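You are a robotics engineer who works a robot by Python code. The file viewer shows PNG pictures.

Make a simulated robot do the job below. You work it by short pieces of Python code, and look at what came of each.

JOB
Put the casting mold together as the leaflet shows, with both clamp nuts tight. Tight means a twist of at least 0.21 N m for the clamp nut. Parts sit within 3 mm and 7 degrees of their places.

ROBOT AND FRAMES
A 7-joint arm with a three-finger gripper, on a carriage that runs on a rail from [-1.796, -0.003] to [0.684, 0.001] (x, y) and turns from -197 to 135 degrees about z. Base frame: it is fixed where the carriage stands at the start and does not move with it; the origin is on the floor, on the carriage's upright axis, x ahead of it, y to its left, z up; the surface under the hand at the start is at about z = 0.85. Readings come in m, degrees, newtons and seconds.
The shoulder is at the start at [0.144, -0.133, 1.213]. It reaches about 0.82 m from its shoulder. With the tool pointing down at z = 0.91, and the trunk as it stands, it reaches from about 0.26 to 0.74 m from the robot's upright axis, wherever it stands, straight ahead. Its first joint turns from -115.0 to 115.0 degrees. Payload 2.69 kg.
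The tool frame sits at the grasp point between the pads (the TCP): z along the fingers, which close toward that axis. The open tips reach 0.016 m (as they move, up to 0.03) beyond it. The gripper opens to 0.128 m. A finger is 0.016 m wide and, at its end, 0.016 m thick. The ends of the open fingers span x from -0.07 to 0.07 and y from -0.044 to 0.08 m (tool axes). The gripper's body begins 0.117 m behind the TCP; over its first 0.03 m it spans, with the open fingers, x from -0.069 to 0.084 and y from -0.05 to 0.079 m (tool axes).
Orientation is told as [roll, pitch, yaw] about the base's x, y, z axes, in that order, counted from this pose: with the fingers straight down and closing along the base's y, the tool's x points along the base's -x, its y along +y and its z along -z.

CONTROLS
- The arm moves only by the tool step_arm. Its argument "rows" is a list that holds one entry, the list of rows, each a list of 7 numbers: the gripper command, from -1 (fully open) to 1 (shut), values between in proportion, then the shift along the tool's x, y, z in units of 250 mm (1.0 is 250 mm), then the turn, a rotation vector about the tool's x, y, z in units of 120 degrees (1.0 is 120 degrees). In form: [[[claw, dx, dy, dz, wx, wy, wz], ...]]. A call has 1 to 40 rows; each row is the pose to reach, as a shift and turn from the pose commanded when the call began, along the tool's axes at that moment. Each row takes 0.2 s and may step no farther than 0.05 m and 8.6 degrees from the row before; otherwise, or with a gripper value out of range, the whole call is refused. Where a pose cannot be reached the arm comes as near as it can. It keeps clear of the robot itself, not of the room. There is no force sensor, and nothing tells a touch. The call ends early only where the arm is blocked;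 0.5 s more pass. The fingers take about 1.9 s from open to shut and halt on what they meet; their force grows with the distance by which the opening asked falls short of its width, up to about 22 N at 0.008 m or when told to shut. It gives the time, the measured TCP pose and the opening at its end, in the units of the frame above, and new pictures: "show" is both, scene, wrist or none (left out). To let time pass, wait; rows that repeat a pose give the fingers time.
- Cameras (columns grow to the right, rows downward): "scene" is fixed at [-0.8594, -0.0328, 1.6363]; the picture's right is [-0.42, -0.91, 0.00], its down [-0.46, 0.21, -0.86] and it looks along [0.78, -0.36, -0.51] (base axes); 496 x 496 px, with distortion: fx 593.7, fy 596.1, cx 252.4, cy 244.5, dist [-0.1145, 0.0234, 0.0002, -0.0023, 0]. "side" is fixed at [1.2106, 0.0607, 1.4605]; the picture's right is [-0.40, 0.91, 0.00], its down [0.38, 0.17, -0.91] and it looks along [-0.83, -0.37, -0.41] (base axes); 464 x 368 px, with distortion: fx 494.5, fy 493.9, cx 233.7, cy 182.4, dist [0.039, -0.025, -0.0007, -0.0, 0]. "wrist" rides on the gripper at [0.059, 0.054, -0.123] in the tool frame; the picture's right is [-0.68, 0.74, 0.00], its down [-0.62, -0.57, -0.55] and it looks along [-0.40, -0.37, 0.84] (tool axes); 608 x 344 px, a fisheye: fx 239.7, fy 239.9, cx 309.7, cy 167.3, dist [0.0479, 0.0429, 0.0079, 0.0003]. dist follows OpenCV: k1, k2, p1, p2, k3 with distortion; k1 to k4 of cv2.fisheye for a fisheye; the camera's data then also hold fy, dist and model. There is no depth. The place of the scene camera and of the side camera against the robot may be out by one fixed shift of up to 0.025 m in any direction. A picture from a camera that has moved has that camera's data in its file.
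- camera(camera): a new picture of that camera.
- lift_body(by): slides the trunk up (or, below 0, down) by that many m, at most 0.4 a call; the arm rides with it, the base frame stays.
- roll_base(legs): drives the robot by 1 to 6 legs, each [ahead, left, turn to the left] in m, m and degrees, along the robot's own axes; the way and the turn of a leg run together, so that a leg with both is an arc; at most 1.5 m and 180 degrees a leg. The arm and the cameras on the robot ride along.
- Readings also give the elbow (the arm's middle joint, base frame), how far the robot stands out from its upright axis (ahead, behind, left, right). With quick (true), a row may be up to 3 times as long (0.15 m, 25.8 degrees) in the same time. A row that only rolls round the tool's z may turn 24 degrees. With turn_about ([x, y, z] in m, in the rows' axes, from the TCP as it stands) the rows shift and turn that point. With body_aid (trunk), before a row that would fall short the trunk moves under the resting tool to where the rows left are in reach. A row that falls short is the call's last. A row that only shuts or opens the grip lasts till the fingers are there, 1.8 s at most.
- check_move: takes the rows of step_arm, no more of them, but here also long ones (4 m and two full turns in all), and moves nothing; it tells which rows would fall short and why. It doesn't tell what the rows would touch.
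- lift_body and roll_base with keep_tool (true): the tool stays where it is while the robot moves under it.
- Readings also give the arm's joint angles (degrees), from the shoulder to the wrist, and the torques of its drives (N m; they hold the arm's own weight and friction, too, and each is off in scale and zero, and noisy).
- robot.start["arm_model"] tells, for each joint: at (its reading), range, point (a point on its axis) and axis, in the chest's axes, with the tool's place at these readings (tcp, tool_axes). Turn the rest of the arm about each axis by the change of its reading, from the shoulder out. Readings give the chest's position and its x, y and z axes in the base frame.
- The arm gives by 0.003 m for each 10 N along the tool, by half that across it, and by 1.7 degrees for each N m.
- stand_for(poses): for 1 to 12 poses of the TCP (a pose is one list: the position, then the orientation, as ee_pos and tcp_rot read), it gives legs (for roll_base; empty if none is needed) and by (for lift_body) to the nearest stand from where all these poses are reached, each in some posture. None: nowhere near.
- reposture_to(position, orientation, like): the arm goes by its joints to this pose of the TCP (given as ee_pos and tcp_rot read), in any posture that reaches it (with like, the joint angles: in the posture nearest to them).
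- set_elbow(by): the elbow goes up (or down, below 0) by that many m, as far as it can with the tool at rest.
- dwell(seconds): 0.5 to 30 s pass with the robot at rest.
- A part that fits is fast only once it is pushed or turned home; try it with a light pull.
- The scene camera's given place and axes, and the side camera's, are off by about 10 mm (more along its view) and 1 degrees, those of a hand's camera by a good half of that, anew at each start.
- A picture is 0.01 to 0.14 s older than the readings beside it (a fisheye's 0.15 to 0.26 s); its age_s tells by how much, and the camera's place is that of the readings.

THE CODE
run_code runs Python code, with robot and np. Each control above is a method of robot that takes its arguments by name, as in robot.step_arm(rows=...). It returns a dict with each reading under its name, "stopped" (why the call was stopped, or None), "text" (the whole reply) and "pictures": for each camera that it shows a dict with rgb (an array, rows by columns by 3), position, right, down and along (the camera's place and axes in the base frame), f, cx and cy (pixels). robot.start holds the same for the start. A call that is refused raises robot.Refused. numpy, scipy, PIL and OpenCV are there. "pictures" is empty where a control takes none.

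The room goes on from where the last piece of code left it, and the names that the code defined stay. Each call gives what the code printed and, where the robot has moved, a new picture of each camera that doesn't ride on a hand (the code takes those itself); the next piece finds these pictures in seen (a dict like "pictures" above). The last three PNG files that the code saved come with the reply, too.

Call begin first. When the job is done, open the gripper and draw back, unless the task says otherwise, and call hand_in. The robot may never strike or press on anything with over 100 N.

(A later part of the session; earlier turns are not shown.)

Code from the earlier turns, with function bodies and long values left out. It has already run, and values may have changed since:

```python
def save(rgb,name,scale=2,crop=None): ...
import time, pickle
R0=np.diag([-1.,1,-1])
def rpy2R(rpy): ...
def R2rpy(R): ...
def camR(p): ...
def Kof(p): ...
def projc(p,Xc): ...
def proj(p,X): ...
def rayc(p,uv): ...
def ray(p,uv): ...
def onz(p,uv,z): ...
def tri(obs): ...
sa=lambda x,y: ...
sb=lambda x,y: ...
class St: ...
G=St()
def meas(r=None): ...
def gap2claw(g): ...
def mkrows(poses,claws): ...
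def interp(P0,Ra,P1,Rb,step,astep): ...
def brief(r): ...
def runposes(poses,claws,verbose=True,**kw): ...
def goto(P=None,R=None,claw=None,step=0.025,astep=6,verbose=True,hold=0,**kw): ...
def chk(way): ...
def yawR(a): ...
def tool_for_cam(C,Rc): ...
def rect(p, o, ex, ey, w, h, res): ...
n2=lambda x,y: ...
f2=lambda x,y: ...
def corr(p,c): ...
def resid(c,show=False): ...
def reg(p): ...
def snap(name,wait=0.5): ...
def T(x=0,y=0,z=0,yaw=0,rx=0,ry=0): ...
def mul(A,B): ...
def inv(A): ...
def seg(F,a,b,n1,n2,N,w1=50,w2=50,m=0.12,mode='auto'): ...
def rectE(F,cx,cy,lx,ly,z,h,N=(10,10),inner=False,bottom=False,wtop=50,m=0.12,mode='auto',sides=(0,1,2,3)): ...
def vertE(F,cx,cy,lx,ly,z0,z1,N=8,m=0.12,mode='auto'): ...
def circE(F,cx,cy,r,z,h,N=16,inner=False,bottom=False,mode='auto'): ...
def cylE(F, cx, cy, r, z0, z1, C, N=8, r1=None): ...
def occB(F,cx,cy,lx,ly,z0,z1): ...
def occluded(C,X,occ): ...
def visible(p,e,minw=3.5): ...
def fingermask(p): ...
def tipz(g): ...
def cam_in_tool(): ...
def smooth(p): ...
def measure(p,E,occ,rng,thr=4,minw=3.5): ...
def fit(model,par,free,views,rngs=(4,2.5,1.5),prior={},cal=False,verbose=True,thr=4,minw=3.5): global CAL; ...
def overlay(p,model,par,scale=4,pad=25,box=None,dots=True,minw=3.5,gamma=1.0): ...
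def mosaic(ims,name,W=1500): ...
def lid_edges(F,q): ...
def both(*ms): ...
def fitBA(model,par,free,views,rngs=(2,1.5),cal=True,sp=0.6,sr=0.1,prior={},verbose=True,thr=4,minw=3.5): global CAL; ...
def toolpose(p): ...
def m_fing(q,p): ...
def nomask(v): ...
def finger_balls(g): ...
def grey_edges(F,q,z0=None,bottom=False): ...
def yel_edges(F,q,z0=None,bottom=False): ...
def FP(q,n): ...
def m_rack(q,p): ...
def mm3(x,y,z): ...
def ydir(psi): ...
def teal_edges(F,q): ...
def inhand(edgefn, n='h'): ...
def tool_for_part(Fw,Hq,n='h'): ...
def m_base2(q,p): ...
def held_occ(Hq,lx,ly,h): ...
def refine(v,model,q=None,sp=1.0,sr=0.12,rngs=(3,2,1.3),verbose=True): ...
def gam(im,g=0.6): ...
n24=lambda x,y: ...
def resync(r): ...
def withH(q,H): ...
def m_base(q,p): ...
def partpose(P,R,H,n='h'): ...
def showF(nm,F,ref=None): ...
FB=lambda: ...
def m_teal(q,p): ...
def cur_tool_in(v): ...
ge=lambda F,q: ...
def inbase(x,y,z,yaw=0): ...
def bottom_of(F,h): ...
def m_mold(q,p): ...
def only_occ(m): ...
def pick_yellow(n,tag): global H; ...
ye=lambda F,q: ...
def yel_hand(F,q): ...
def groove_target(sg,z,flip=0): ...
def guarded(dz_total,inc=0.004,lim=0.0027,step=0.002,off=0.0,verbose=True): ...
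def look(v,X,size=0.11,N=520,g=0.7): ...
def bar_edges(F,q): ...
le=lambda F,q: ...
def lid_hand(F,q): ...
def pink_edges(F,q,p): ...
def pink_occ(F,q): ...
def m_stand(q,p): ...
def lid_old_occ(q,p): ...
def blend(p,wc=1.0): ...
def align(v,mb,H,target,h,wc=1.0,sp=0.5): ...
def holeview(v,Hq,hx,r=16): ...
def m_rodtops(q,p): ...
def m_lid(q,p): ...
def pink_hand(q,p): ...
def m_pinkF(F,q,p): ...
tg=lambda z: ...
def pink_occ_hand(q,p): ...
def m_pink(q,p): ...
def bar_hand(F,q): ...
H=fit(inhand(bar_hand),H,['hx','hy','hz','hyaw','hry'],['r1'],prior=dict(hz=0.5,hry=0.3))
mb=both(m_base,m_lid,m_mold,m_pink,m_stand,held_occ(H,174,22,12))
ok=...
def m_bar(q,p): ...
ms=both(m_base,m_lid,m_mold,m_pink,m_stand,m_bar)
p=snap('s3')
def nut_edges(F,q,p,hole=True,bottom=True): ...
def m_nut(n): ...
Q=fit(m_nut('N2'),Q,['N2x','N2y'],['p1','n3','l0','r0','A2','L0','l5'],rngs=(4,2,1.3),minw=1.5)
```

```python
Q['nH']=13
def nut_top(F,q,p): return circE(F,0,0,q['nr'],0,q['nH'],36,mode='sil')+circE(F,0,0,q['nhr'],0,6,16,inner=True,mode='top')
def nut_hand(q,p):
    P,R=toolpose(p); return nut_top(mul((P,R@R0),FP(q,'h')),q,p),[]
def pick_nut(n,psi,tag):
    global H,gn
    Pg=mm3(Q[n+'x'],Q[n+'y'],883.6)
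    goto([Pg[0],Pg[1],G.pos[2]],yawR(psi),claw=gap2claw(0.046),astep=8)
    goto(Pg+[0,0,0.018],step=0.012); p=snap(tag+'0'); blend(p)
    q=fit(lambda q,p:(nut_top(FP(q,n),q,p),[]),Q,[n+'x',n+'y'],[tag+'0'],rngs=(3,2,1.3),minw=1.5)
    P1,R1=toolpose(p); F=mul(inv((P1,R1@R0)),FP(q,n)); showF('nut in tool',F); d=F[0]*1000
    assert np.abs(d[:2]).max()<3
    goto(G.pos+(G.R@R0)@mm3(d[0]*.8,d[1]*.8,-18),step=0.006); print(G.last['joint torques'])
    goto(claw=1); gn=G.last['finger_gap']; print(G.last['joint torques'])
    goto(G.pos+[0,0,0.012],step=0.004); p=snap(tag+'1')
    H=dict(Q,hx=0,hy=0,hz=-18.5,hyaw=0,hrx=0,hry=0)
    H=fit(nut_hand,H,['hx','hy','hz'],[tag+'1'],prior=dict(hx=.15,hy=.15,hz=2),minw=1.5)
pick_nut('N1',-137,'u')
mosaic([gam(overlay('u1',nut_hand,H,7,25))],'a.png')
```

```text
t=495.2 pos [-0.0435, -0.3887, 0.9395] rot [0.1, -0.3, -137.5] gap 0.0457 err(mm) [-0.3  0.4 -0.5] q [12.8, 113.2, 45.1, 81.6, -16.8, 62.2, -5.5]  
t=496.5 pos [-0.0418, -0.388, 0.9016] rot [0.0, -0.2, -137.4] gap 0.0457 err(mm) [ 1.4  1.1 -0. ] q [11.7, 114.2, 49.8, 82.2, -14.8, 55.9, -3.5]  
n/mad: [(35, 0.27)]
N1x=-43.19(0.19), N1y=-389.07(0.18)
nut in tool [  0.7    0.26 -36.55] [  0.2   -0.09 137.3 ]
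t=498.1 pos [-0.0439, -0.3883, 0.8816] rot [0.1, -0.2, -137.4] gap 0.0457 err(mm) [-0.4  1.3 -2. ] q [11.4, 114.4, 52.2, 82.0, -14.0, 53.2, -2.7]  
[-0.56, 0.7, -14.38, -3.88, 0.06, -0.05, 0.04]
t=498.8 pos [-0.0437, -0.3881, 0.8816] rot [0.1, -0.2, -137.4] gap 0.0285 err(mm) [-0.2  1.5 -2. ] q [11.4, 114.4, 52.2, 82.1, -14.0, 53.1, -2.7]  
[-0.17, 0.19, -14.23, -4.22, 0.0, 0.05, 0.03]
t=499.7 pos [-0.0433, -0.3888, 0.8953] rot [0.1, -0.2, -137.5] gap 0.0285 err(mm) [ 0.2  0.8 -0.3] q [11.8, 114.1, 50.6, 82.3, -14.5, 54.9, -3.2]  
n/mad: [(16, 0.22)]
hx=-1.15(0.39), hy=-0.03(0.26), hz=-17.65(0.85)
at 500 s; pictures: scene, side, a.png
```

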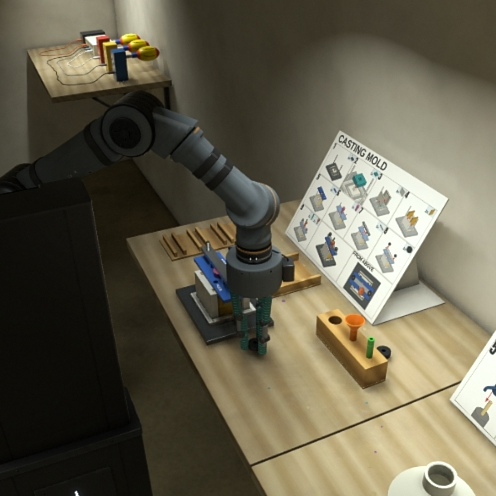

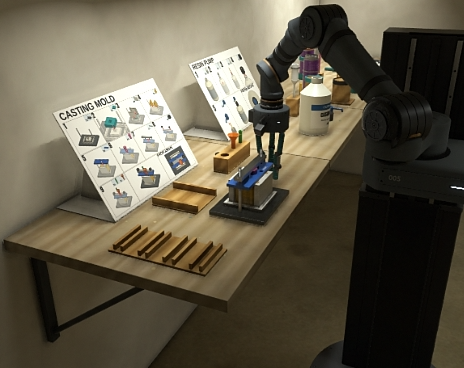

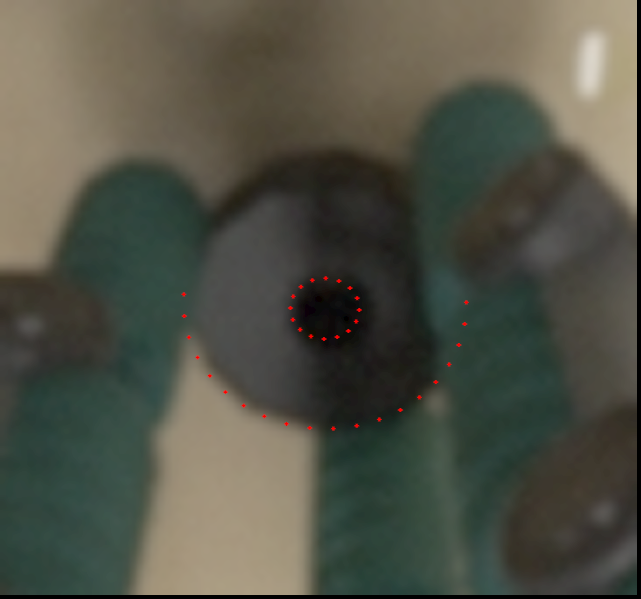

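```python
H.update(hx=0,hy=0.1,hz=-19.0)
goto([G.pos[0],G.pos[1],1.04],step=0.02)
rod=lambda sg,z:inbase(sg*72.05,0,z)
Pr=rod(-1,984.3+32+14)[0]
mb=both(m_base,m_lid,m_mold,m_pink,m_stand,m_bar,held_occ(H,29,29,13))
goto([Pr[0],Pr[1],1.04],yawR(-180),step=0.02)
ims=[]
for i,ps in enumerate([-180,-90,0]):
    goto(Pr,yawR(ps),astep=8); p=snap('u%d'%(i+2))
    e,Fb=align('u%d'%(i+2),mb,H,rod(-1,984.3),13); ims.append(gam(overlay(p,both(mb,nut_hand),withH(Q,H),3.5,box=(205,20,415,200))))
mosaic(ims,'a.png')
```

```text
t=502.3 pos [-0.0434, -0.3892, 1.0407] rot [-0.1, 0.1, -137.3] gap 0.0285 err(mm) [0.1 0.4 0.7] q [21.4, 105.6, 33.1, 78.7, -23.2, 81.0, -12.9]  
t=504.2 pos [0.0429, -0.3819, 1.0409] rot [0.1, 0.0, 179.9] gap 0.0285 err(mm) [0.5 1.2 0.9] q [8.8, 107.1, 29.2, 85.8, -21.4, 76.6, 42.5]  
t=504.9 pos [0.0428, -0.3831, 1.0298] rot [0.1, 0.3, 180.0] gap 0.0285 err(mm) [ 0.4  0.  -0.5] q [6.6, 109.1, 31.0, 84.4, -21.1, 76.0, 42.8]  
blend-cmd [-0.01  0.08  0.24]
n/mad: [(206, 0.39)]

u2 tool - cmd [-0.   -0.19  1.18] [-0.12 -0.04 -0.03]
bottom/target [ 0.02 -0.36 15.18] [  0.12   0.04 179.78]
t=508.2 pos [0.0418, -0.3814, 1.03] rot [0.0, 0.0, -90.5] gap 0.0285 err(mm) [-0.6  1.7 -0.3] q [9.8, 106.2, 29.3, 87.4, -20.7, 74.5, -46.5]  
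blend-cmd [ 0.08  0.69 -0.07]
n/mad: [(329, 0.24)]

u3 tool - cmd [-0.42  0.46  1.06] [-0.16  0.01 -0.34]
bottom/target [-0.33  0.38 15.06] [ -0.01  -0.16 -90.53]
t=511.4 pos [0.0419, -0.3812, 1.0295] rot [0.0, 0.0, -0.4] gap 0.0285 err(mm) [-0.5  1.9 -0.8] q [10.2, 105.8, 29.1, 88.1, -20.5, 73.8, -136.3]  
blend-cmd [-0.49  0.88  0.14]
n/mad: [(135, 0.42)]

u4 tool - cmd [-0.08  0.38 -0.22] [-0.15 -0.   -0.46]
bottom/target [-0.08  0.39 13.78] [-0.15 -0.   -0.65]
at 512 s; pictures: scene, side, a.png
```

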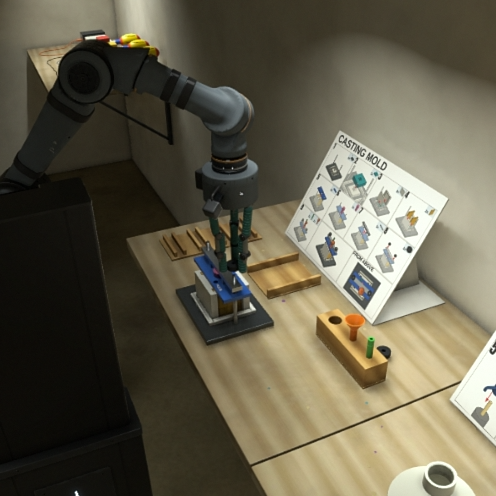

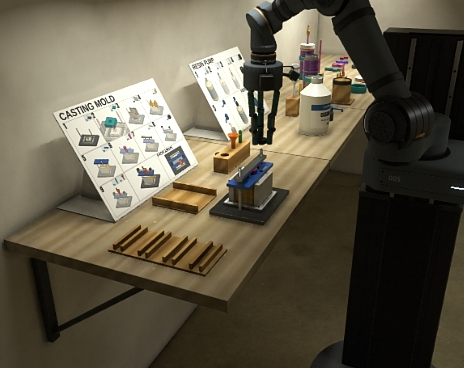

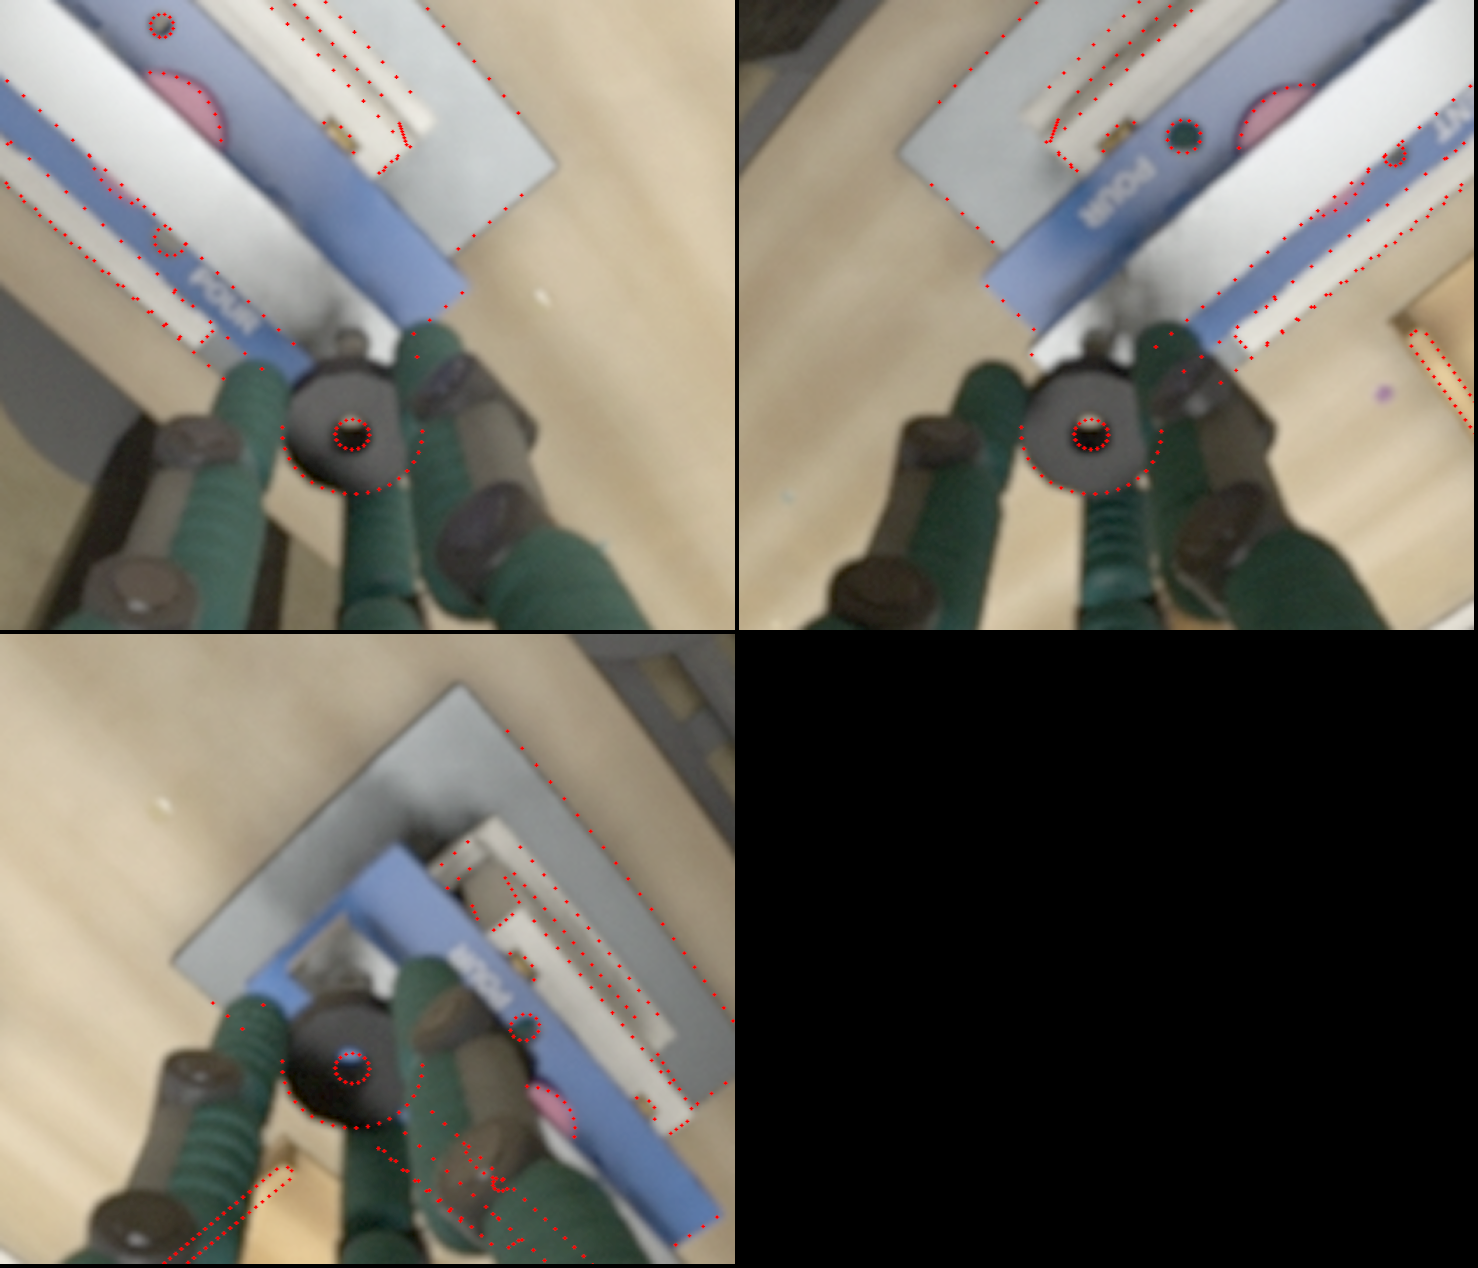

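```python
goto(G.pos+mm3(0.1,-0.35,-11.5),yawR(15),step=0.003); p=snap('u5'); e,Fb=align('u5',mb,H,rod(-1,984.3),13)
goto(G.pos+e*[0.5,0.5,0],verbose=False)
ok=guarded(0.012,inc=0.001,lim=0.0018)
p=snap('u6'); e,Fb=align('u6',mb,H,rod(-1,984.3),13,wc=0.1)
mosaic([gam(overlay(v,both(mb,nut_hand),withH(Q,H),6,box=(255,70,375,180))) for v in['u5','u6']],'a.png')
```

```text
t=512.9 pos [0.0428, -0.3831, 1.0192] rot [0.0, 0.0, 14.7] gap 0.0285 err(mm) [0.3 0.4 0.4] q [10.1, 105.8, 30.1, 89.3, -19.7, 71.3, -150.3]  
blend-cmd [-0.28  0.51  0.57]
n/mad: [(149, 0.25)]

u5 tool - cmd [ 0.46  0.18 -0.18] [-0.09 -0.02 -0.4 ]
bottom/target [ 0.54 -0.12  2.32] [-0.09  0.01 14.42]
z 1017.8 [1.8 0.3 0.5] [-0.57, 0.57, -11.91, -4.65, -0.01, -0.02] 0.0285
z 1016.8 [-1.   0.7  0.5] [-0.56, 0.61, -11.86, -4.74, 0.03, 0.0] 0.0285
z 1015.8 [-0.7  0.4  0.9] [-0.43, 0.47, -11.72, -4.72, -0.11, -0.08] 0.0285
z 1014.8 [-0.6  0.5  1.7] [-0.23, 0.37, -10.9, -4.4, -0.14, -0.19] 0.0285
z 1013.8 [1.3 1.1 1.2] [0.15, 1.08, -11.68, -4.78, -0.36, -0.31] 0.0285
z 1012.8 [ 1.5  1.2 -0.2] [0.99, 0.18, -11.87, -5.6, -0.38, -0.35] 0.0285
z 1011.8 [ 0.9  0.4 -0.1] [0.41, 1.58, -11.85, -5.07, -0.47, -0.45] 0.0285
z 1010.8 [0.5 0.7 0.8] [1.16, 0.41, -12.03, -5.74, -0.37, -0.51] 0.0285
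z 1009.8 [-0.9 -0.9 -0.2] [0.51, 1.37, -12.11, -4.95, -0.53, -0.44] 0.0285
z 1008.8 [1.3 0.3 0.3] [1.23, 0.32, -11.84, -5.47, -0.45, -0.36] 0.0285
z 1007.8 [0.1 0.5 0.6] [0.6, 1.54, -12.05, -5.01, -0.55, -0.47] 0.0285
z 1006.8 [0.3 0.9 0.8] [0.59, 1.47, -11.79, -4.82, -0.62, -0.48] 0.0285
blend-cmd [-0.07  0.97  1.3 ]
n/mad: [(148, 0.28)]

u6 tool - cmd [0.39 0.59 0.44] [-0.14 -0.08 -0.5 ]
bottom/target [ 0.24  0.32 -9.06] [-0.15 -0.05 14.32]
at 520 s; pictures: scene, side, a.png
```

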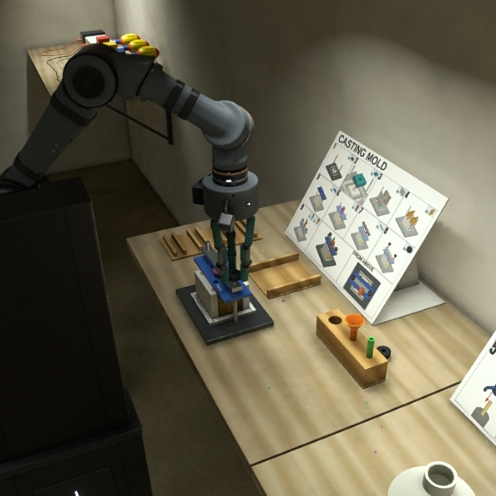

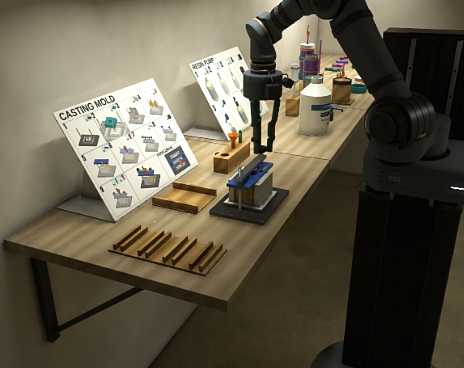

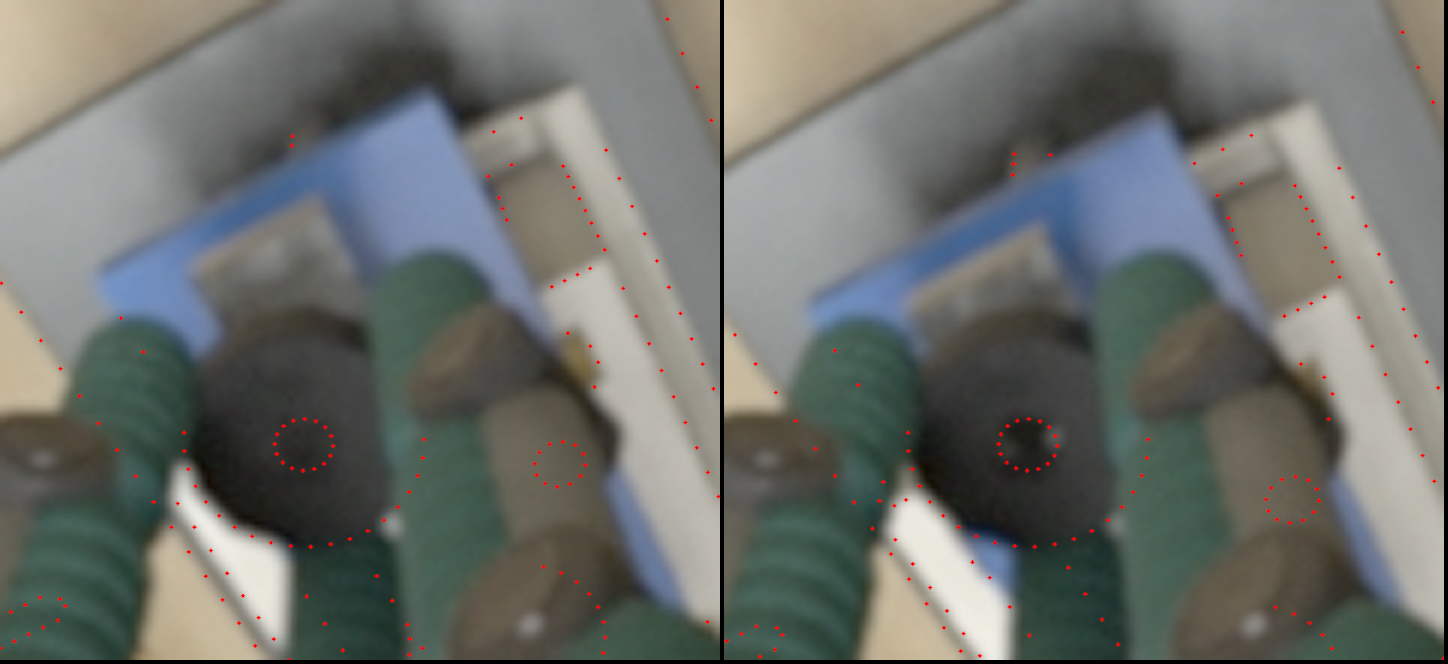

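```python
goto(G.pos+mm3(0.25,0.4,0)); print(G.last['joint torques'])
ok=guarded(0.014,inc=0.001,lim=0.0021)
p=snap('u7'); e,Fb=align('u7',mb,H,rod(-1,984.3),13,wc=0.1); print(G.last['joint torques'])
mosaic([gam(overlay(v,both(mb,nut_hand),withH(Q,H),6,box=(255,70,375,180))) for v in['u6','u7']],'a.png')
```

```text
t=520.7 pos [0.0425, -0.3825, 1.0075] rot [-0.1, -0.1, 14.6] gap 0.0285 err(mm) [0.1 0.5 0.7] q [9.4, 106.6, 31.4, 90.1, -18.7, 68.7, -149.6]  
[1.03, 1.26, -11.68, -5.02, -0.63, -0.37, 0.0]
z 1005.8 [-0.2  1.7  0.6] [0.58, 1.52, -11.64, -5.05, -0.63, -0.54] 0.0285
z 1004.8 [1.1 1.7 0.1] [0.73, 1.57, -11.25, -4.91, -0.69, -0.56] 0.0285
z 1003.8 [ 0.9  0.  -0.9] [0.33, 0.52, -11.7, -5.12, -0.44, -0.29] 0.0285
z 1002.8 [ 1.8  0.2 -1.2] [0.04, 0.98, -11.93, -4.66, -0.07, -0.07] 0.0285
z 1001.8 [-0.2  0.  -0.6] [0.49, 0.43, -12.12, -5.14, -0.03, 0.23] 0.0285
z 1000.8 [-0.3  0.   0.4] [1.01, 1.39, -11.72, -4.48, -0.43, -0.19] 0.0285
z 999.8 [-0.3 -0.1  1.4] [1.36, 0.76, -10.87, -5.08, -0.68, -0.57] 0.0285
z 998.8 [-0.3  0.   2.4] [1.14, 1.26, -10.02, -4.62, -0.61, -0.87] 0.0285
lagging
blend-cmd [-0.09  0.29  2.52]
n/mad: [(162, 0.25)]

u7 tool - cmd [ 0.66 -0.03  2.01] [-0.1  -0.19 -0.47]
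bottom/target [  0.82   0.12 -15.49] [-0.14 -0.16 14.35]
[1.45, 1.21, -10.39, -4.49, -0.65, -0.71, 0.0]
at 525 s; pictures: scene, side, a.png
```

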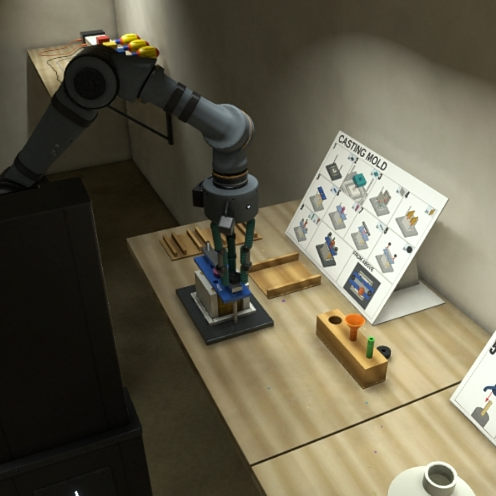

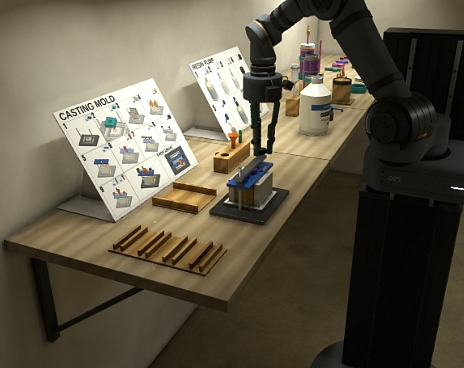

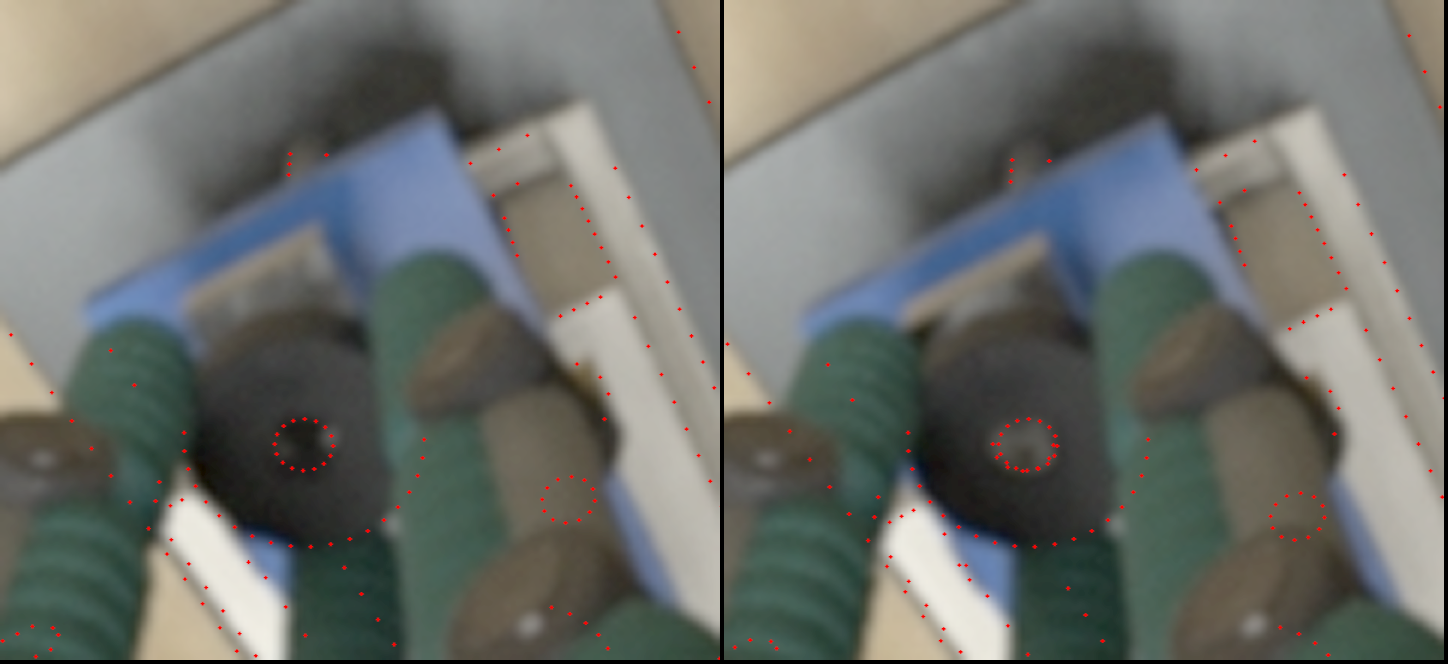

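```python
PSI=15.0
def turn(dpsi,dz=0.0,astep=7.5,verbose=True):
    global PSI
    PSI+=dpsi
    r=goto(G.pos+[0,0,dz],yawR(PSI),astep=astep,verbose=False); e=(np.array(r['ee_pos'])-G.pos)*1000
    ye=(r['tcp_rot'][2]-PSI+180)%360-180
    if verbose: print('psi %.1f zc %.1f z %.1f'%(PSI,G.pos[2]*1000,r['ee_pos'][2]*1000),np.round(e,1),'yawerr %.1f'%ye,r['joint torques'],'q7',r['joint angles'][6],r['finger_gap'])
    return r,e
goto(G.pos+mm3(0.3,0,0.5),verbose=False)
for i in range(8):
    r,e=turn(-15)
    if abs(r['joint torques'][6])>0.25: break
p=snap('u8'); e,Fb=align('u8',mb,H,rod(-1,984.3),13,wc=0.1)
mosaic([gam(overlay(v,both(mb,nut_hand),withH(Q,H),6,box=(255,70,375,180))) for v in['u8']],'a.png')
```

```text
psi 0.0 zc 999.3 z 1001.1 [-0.6 -0.2  1.8] yawerr 0.0 [0.49, 0.63, -10.48, -3.76, -0.25, -0.23, 0.06] q7 -134.6 0.0285
psi -15.0 zc 999.3 z 1001.1 [-0.6 -0.2  1.8] yawerr -0.2 [0.34, 0.7, -10.49, -3.67, -0.28, -0.13, 0.04] q7 -119.4 0.0285
psi -30.0 zc 999.3 z 1001.0 [-0.6 -0.3  1.7] yawerr 0.0 [0.21, 0.85, -10.42, -3.77, -0.25, -0.16, 0.02] q7 -104.5 0.0285
psi -45.0 zc 999.3 z 1001.0 [-0.6 -0.5  1.7] yawerr 0.0 [-0.16, 0.74, -11.02, -3.97, -0.1, -0.37, 0.05] q7 -89.3 0.0285
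psi -60.0 zc 999.3 z 1000.9 [-0.7 -0.5  1.6] yawerr 0.0 [0.1, 0.54, -11.32, -4.13, 0.02, -0.05, 0.06] q7 -74.3 0.0285
psi -75.0 zc 999.3 z 1001.2 [ 0.8 -0.1  1.9] yawerr -0.3 [0.18, 0.24, -11.46, -4.17, -0.13, -0.02, 0.03] q7 -59.1 0.0285
psi -90.0 zc 999.3 z 1001.1 [ 0.7 -0.1  1.8] yawerr -0.1 [0.32, 0.04, -10.53, -3.57, -0.19, 0.75, 0.05] q7 -44.1 0.0285
psi -105.0 zc 999.3 z 1001.1 [ 0.6 -0.1  1.8] yawerr 0.1 [-0.07, 0.3, -11.05, -3.22, -0.04, 0.55, 0.07] q7 -29.2 0.0285
blend-cmd [0.34 0.16 1.78]
n/mad: [(294, 0.21)]

u8 tool - cmd [-0.09 -0.03  2.35] [-0.1   0.18  0.02]
bottom/target [  0.28   0.   -14.65] [  -0.15   -0.14 -105.17]
at 531 s; pictures: scene, side, a.png
```

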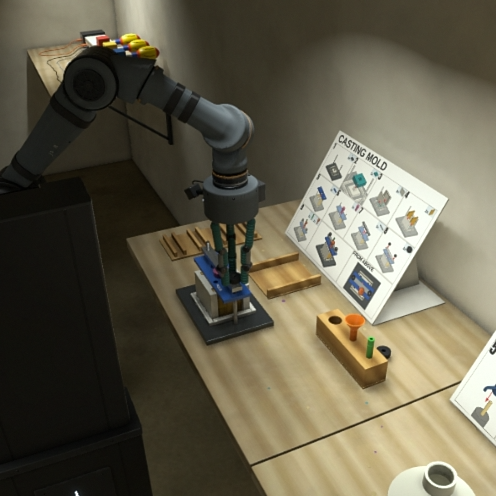

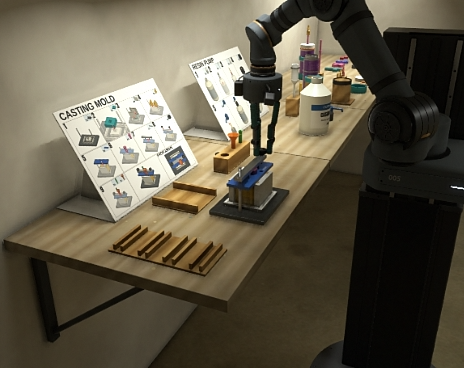

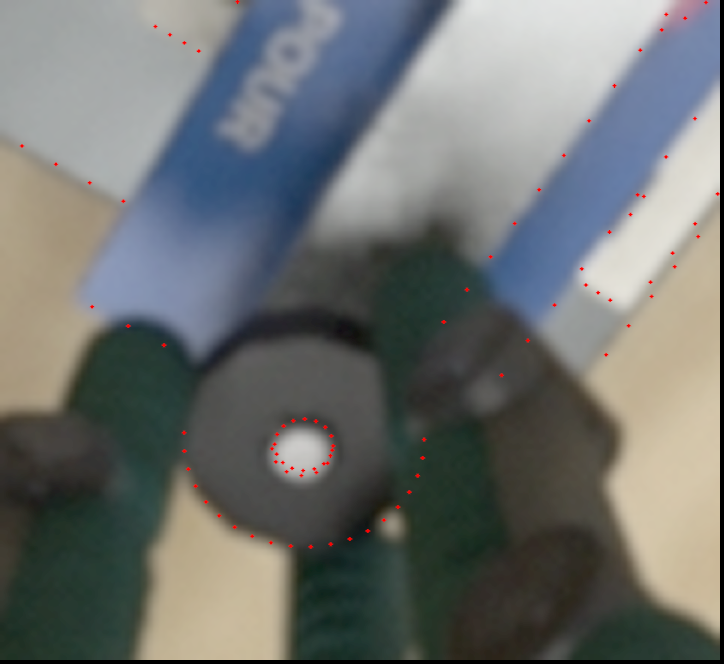

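```python
for i in range(12):
    r,e=turn(-15)
    if abs(r['joint torques'][6])>0.25: break
p=snap('u9'); e,Fb=align('u9',mb,H,rod(-1,984.3),13,wc=0.1)
mosaic([gam(overlay(v,both(mb,nut_hand),withH(Q,H),6,box=(255,70,375,180),dots=False)) for v in['u8','u9']],'a.png')
```

```text
psi -120.0 zc 999.3 z 1001.0 [0.4 0.  1.7] yawerr -0.2 [0.21, 0.27, -11.14, -4.01, -0.09, 0.07, 0.06] q7 -14.0 0.0285
psi -135.0 zc 999.3 z 1001.0 [0.3 0.  1.7] yawerr -0.1 [0.05, 0.58, -11.34, -3.85, -0.07, -0.03, 0.07] q7 0.9 0.0285
psi -150.0 zc 999.3 z 1001.5 [ 0.8 -1.7  2.2] yawerr -0.1 [-0.69, 0.77, -11.11, -3.22, 0.0, 0.32, 0.04] q7 15.8 0.0285
psi -165.0 zc 999.3 z 1001.5 [ 0.8 -1.5  2.2] yawerr -0.1 [0.16, -0.11, -10.47, -3.26, -0.2, 0.88, 0.06] q7 31.0 0.0285
psi -180.0 zc 999.3 z 1001.4 [ 0.8 -1.4  2.1] yawerr -0.2 [0.07, 0.08, -10.95, -3.96, -0.15, 0.22, 0.06] q7 46.0 0.0285
psi -195.0 zc 999.3 z 1001.4 [ 0.8 -1.3  2.1] yawerr -0.2 [-0.02, 0.21, -11.31, -3.66, -0.11, 0.13, 0.02] q7 60.9 0.0285
psi -210.0 zc 999.3 z 1001.3 [ 0.8 -1.2  2. ] yawerr -0.3 [0.17, 0.44, -11.01, -3.61, -0.19, 0.15, 0.06] q7 76.0 0.0285
psi -225.0 zc 999.3 z 999.9 [0.2 1.1 0.6] yawerr -0.3 [0.18, 0.34, -11.09, -3.61, -0.19, 0.15, 0.06] q7 91.0 0.0285
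psi -240.0 zc 999.3 z 999.9 [0.3 1.2 0.6] yawerr -0.2 [0.36, 0.72, -10.92, -3.84, -0.14, 0.09, 0.06] q7 105.9 0.0285
psi -255.0 zc 999.3 z 999.8 [0.4 1.3 0.5] yawerr -0.2 [0.41, 0.83, -10.98, -3.94, -0.11, 0.3, 0.08] q7 121.1 0.0285
psi -270.0 zc 999.3 z 999.8 [0.5 1.3 0.5] yawerr -0.4 [0.83, 0.27, -10.92, -4.56, -0.14, -0.18, 0.07] q7 136.1 0.0285
psi -285.0 zc 999.3 z 999.7 [0.6 1.2 0.4] yawerr -0.3 [-0.09, 1.03, -11.86, -4.69, -0.13, -0.65, 0.05] q7 150.9 0.0285
blend-cmd [-0.05  1.33  1.25]
n/mad: [(252, 0.16)]

u9 tool - cmd [0.19 0.62 1.06] [ 0.28  0.02 -0.39]
bottom/target [  0.46   0.91 -15.94] [ 0.1  -0.27 74.43]
at 540 s; pictures: scene, side, a.png
```

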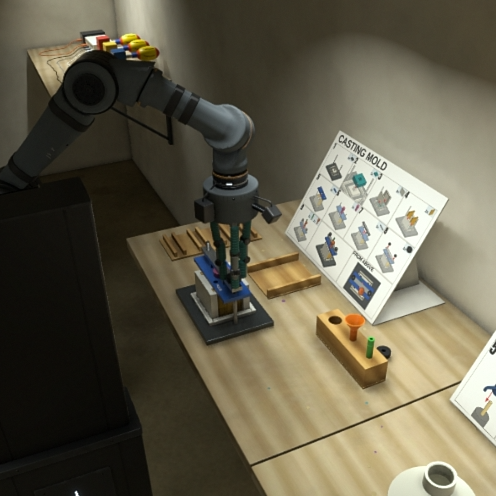

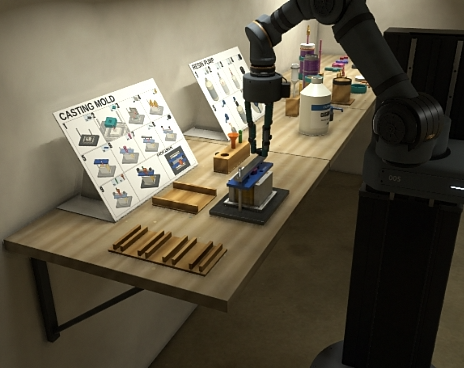

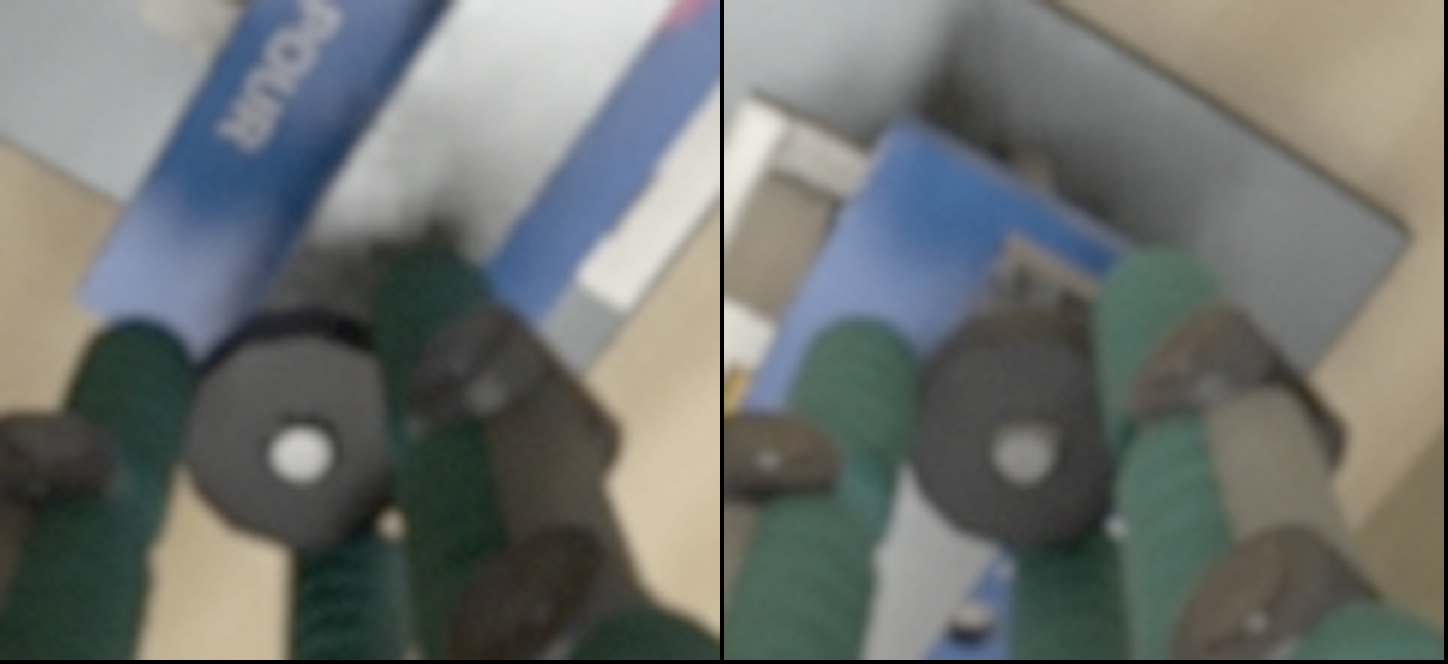

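```python
PITCH=1.15e-3
def rewind(to=15.0,dz=0.0005):
    global PSI
    goto(G.pos+[0,0,dz],claw=G.claw,verbose=False)
    goto(claw=gap2claw(0.040),verbose=False)
    n=int(np.ceil(abs(to-PSI)/15)); ps=np.linspace(PSI,to,n+1)[1:]
    runposes([(G.pos.copy(),yawR(a)) for a in ps],[G.claw]*n,verbose=False); PSI=to
    r=goto(claw=1,verbose=False); print('regrip',r['ee_pos'],r['finger_gap'],r['joint torques'],r['joint angles'])
def stroke(end=-285,inc=6,lim=0.13,pre=0.0005):
    goto(G.pos-[0,0,pre],verbose=False); log=[]; hit=False
    while PSI>end+0.01:
        d=-min(inc,PSI-end); r,e=turn(d,dz=PITCH*d/360,verbose=False); log.append([PSI,r['ee_pos'][2]*1000,e[2]]+r['joint torques'][2:])
        if abs(r['joint torques'][6])>lim: hit=True; break
    log=np.array(log); print('psi',PSI,'zc %.1f'%(G.pos[2]*1000),'hit',hit); print(np.round(log[::-1][::6][::-1],2)); print('tq7',np.round(log[-12:,-1],2))
    return hit
t0=time.time()
for k in range(2):
    rewind(); 
    if stroke(): break
print(time.time()-t0)
p=snap('u10'); e,Fb=align('u10',mb,H,rod(-1,984.3),13,wc=0.1)
mosaic([gam(overlay('u10',both(mb,nut_hand),withH(Q,H),4,box=(180,0,440,200)))],'a.png')
```

```text
regrip [0.0431, -0.3822, 0.9982] 0.0285 [-0.32, 0.38, -11.65, -4.18, -0.12, 0.5, 0.04] [9.4, 106.6, 32.0, 90.9, -18.0, 67.0, -149.5]
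psi -285.0 zc 998.3 hit False
[[   3.    998.2    -1.06  -11.3    -3.99   -0.11    0.69    0.05]
 [ -33.    998.     -1.15  -12.23   -4.45    0.03    0.27    0.06]
 [ -69.    997.9    -1.13  -12.58   -4.85    0.69    0.18    0.06]
 [-105.    998.     -0.92  -12.02   -4.9    -0.04    0.38    0.02]
 [-141.    997.9    -0.9   -13.74   -5.49    0.12   -0.16    0.07]
 [-177.    998.9     0.21  -13.61   -5.78   -0.07   -0.11    0.05]
 [-213.    998.8     0.23  -14.14   -6.36   -0.55   -0.14    0.07]
 [-249.    998.7     0.24  -14.44   -6.38   -0.62   -0.29    0.04]
 [-285.    998.9     0.56  -14.93   -6.32   -0.56   -0.4     0.03]]
tq7 [0.03 0.05 0.03 0.05 0.02 0.04 0.04 0.05 0.04 0.03 0.06 0.03]
regrip [0.0432, -0.3834, 0.9992] 0.0284 [-0.71, -0.53, -11.8, -4.51, 0.2, 0.3, 0.05] [8.6, 107.3, 32.5, 90.7, -18.0, 66.6, -149.3]
psi -285.0 zc 997.4 hit False
[[   3.    999.2     0.9   -10.3    -3.38   -0.03    0.92   -0.03]
 [ -33.    999.      0.81  -10.87   -3.97    0.1     0.3     0.09]
 [ -69.    999.3     1.23  -11.96   -4.69   -0.22    0.14    0.03]
 [-105.    999.2     1.24  -12.03   -5.04   -0.02   -0.06    0.02]
 [-141.    999.      1.16  -12.34   -4.85    0.04   -0.06    0.04]
 [-177.    998.9     1.17  -11.87   -5.03   -0.58    0.06    0.06]
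 [-213.    998.1     0.49  -12.1    -4.54   -0.58   -0.17    0.03]
 [-249.    998.      0.5   -12.11   -3.96   -0.79    0.44    0.06]
 [-285.    997.9     0.52  -12.95   -4.36   -0.9     0.53    0.06]]
tq7 [0.03 0.04 0.05 0.05 0.05 0.06 0.06 0.05 0.04 0.05 0.08 0.06]
92.72268867492676
blend-cmd [-0.23 -0.37  1.14]
n/mad: [(252, 0.17)]

u10 tool - cmd [ 0.07 -0.33  1.08] [-0.08 -0.18 -0.26]
bottom/target [  0.45  -0.24 -17.84] [-0.19  0.03 74.55]
at 609 s; pictures: scene, side, a.png
```

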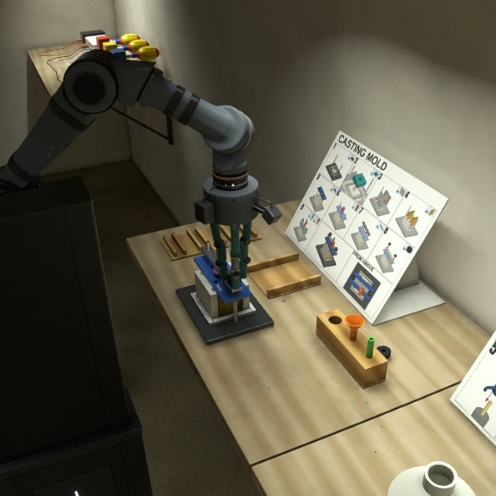

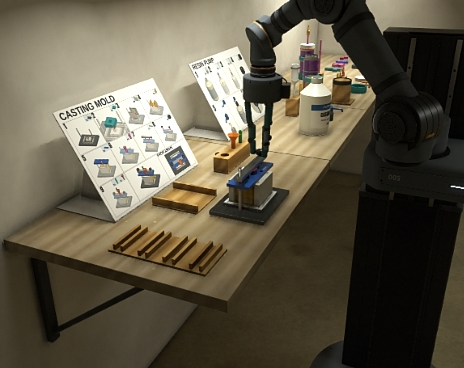

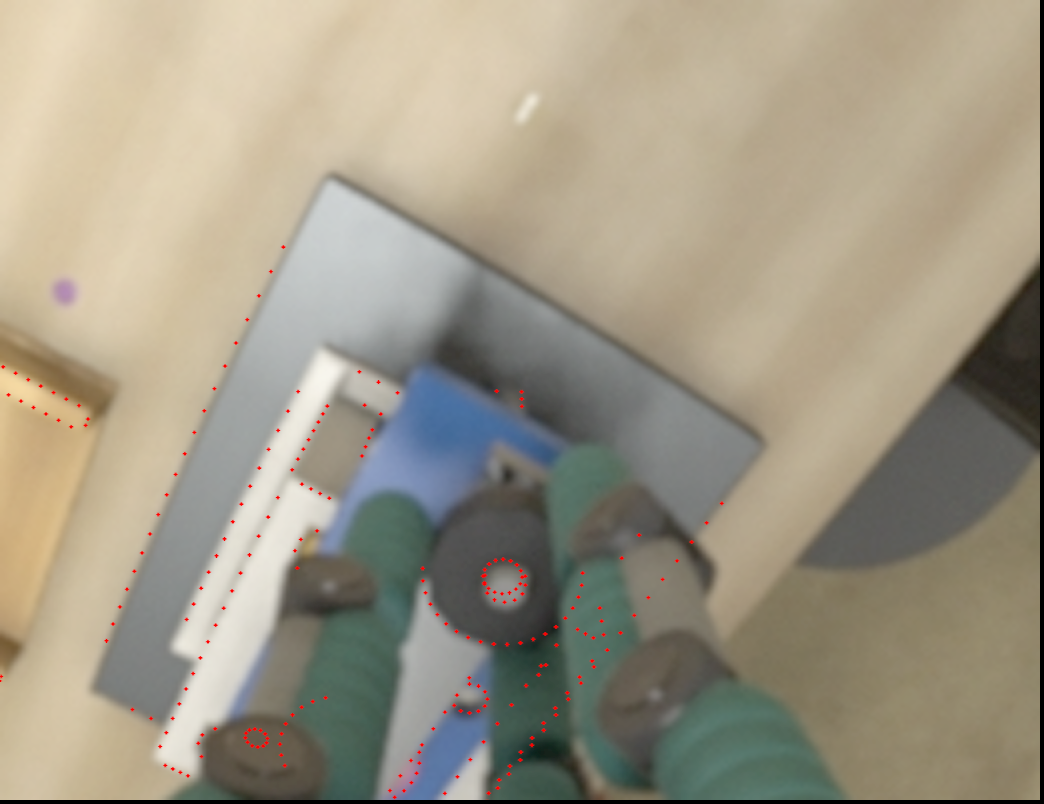

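```python
PITCH=1.25e-3
for k in range(2):
    rewind(dz=0.0003)
    if stroke(inc=10): break
p=snap('u11'); e,Fb=align('u11',mb,H,rod(-1,984.3),13,wc=0.1)
goto(G.pos+[0,0,0.0005],verbose=False); goto(claw=gap2claw(0.046))
goto(G.pos+[0,0,0.02],step=0.005)
goto([G.pos[0],G.pos[1],1.04]); 
goto([0.06,-0.39,1.04],yawR(-227),astep=8,claw=gap2claw(0.1)); p=snap('u12'); blend(p)
goto([0.06,-0.385,1.04],yawR(-137),astep=8); p=snap('u13'); blend(p)
goto([0.06,-0.385,1.04],yawR(-47),astep=8); p=snap('u14'); blend(p)
def m_nutsON(q,p):
    E=[];O=[]
    for n in q['nutson']:
        F=FP(q,n); E+=circE(F,0,0,q['nr'],0,q['nH'],36,mode='sil'); O+=[occB(F,0,0,25,25,-13,-.8),occB(mul(F,T(0,0,0,45)),0,0,25,25,-13,-.8)]
    return E,O
X=rod(-1,977.5)[0]*1000; Q.update(nutson=('M1',),M1x=X[0],M1y=X[1],M1z=X[2],M1yaw=0,rrx=0,rry=0)
ms=both(m_base,m_lid,m_mold,m_pink,m_stand,m_bar,m_nutsON)
Q=fitBA(ms,Q,['M1x','M1y','M1z','rx','ry','rz','ryaw','rry','lx','ly','lz'],['u12','u13','u14'],cal=False,rngs=(2.5,1.5,1.2),sp=0.5)
for n in('l','r','M1'): showF(n,FP(Q,n),FB())
mosaic([gam(overlay(v,ms,Q,3.5,box=(200,0,410,200)),0.8) for v in ['u12','u13','u14']],'a.png')
```

```text
regrip [0.0423, -0.3831, 0.9994] 0.0284 [-0.51, -0.07, -12.75, -5.42, 0.23, -0.25, 0.0] [7.3, 108.4, 33.3, 88.9, -18.6, 68.1, -149.3]
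psi -285.0 zc 996.1 hit False
[[ -45.    998.9     1.92  -12.49   -4.91   -0.46   -0.27    0.01]
 [-105.    999.6     2.83  -12.16   -4.58   -0.42   -0.3     0.06]
 [-165.    999.1     2.54  -12.     -3.91   -0.56    0.34    0.04]
 [-225.    998.      1.65  -11.8    -3.8    -0.04    0.7     0.06]
 [-285.    998.1     1.96  -16.78   -7.28    0.27   -0.31    0.05]]
tq7 [ 0.05  0.07  0.04  0.05  0.07  0.06  0.04  0.07 -0.07 -0.08  0.05  0.05]
regrip [0.043, -0.3833, 0.9978] 0.0285 [0.32, 0.88, -12.17, -5.0, -0.4, -0.16, 0.01] [8.4, 107.5, 32.6, 89.6, -18.2, 68.1, -149.8]
psi -285.0 zc 994.9 hit False
[[ -45.    997.6     1.87  -11.87   -4.14   -0.54    0.4     0.01]
 [-105.    997.6     2.08  -11.69   -3.92   -0.22    0.9     0.07]
 [-165.    997.8     2.48  -12.39   -4.57    0.14    0.17    0.04]
 [-225.    997.9     2.79  -16.27   -7.76    0.07   -0.14    0.05]
 [-285.    998.2     3.3   -16.44   -8.22   -0.1    -0.76    0.02]]
tq7 [ 0.04  0.06 -0.03 -0.09  0.05  0.05  0.03  0.06  0.04 -0.02  0.07  0.02]
blend-cmd [1.04 0.24 3.65]
n/mad: [(252, 0.16)]

u11 tool - cmd [0.75 0.46 3.26] [ 0.34  0.02 -0.45]
bottom/target [  1.02   0.78 -18.13] [ 0.11 -0.33 74.36]
t=671.9 pos [0.0438, -0.3834, 0.9981] rot [0.1, 0.2, 74.5] gap 0.0454 err(mm) [ 1.1 -0.4  2.7] q [4.5, 110.7, 34.3, 86.9, -18.9, 68.8, 151.2]  
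t=673.2 pos [0.043, -0.3834, 1.0188] rot [0.1, 0.2, 74.6] gap 0.0454 err(mm) [ 0.3 -0.4  3.4] q [5.9, 109.4, 32.0, 86.0, -20.3, 72.8, 149.7]  
t=673.8 pos [0.0425, -0.3824, 1.0436] rot [0.1, 0.2, 74.6] gap 0.0454 err(mm) [-0.2  0.6  3.6] q [8.0, 107.7, 29.3, 84.4, -22.1, 78.0, 147.6]  
t=675.8 pos [0.0601, -0.3901, 1.0448] rot [0.0, 0.1, 133.0] gap 0.1 err(mm) [ 0.1 -0.1  4.8] q [6.3, 106.5, 30.6, 82.8, -22.3, 78.7, 91.8]  
t=679.1 pos [0.0599, -0.3847, 1.0445] rot [-0.1, 0.1, -137.3] gap 0.1 err(mm) [-0.1  0.3  4.5] q [9.3, 104.1, 28.0, 87.2, -21.5, 76.5, 2.3]  
t=682.4 pos [0.0594, -0.3842, 1.0448] rot [-0.1, -0.3, -47.3] gap 0.1 err(mm) [-0.6  0.8  4.8] q [9.8, 104.0, 27.6, 88.2, -20.9, 75.6, -87.9]  
n/mad: [(229, 0.27), (310, 0.26), (249, 0.21)]
M1x=43.15(0.13), M1y=-382.67(0.11), M1z=978.77(0.24), rx=115.51(0.33), ry=-382.71(0.08), rz=963.98(0.25), ryaw=0.90(0.11), rry=-0.59(0.34), lx=114.35(0.11), ly=-382.72(0.08), lz=941.73(0.21)
l [ -0.07   0.19 941.73] [0.   0.   0.04]
r [  1.09   0.2  963.98] [ 0.   -0.59  0.71]
M1 [-71.27   0.48 978.77] [ 0.    0.   -0.19]
at 683 s; pictures: scene, side, a.png
```

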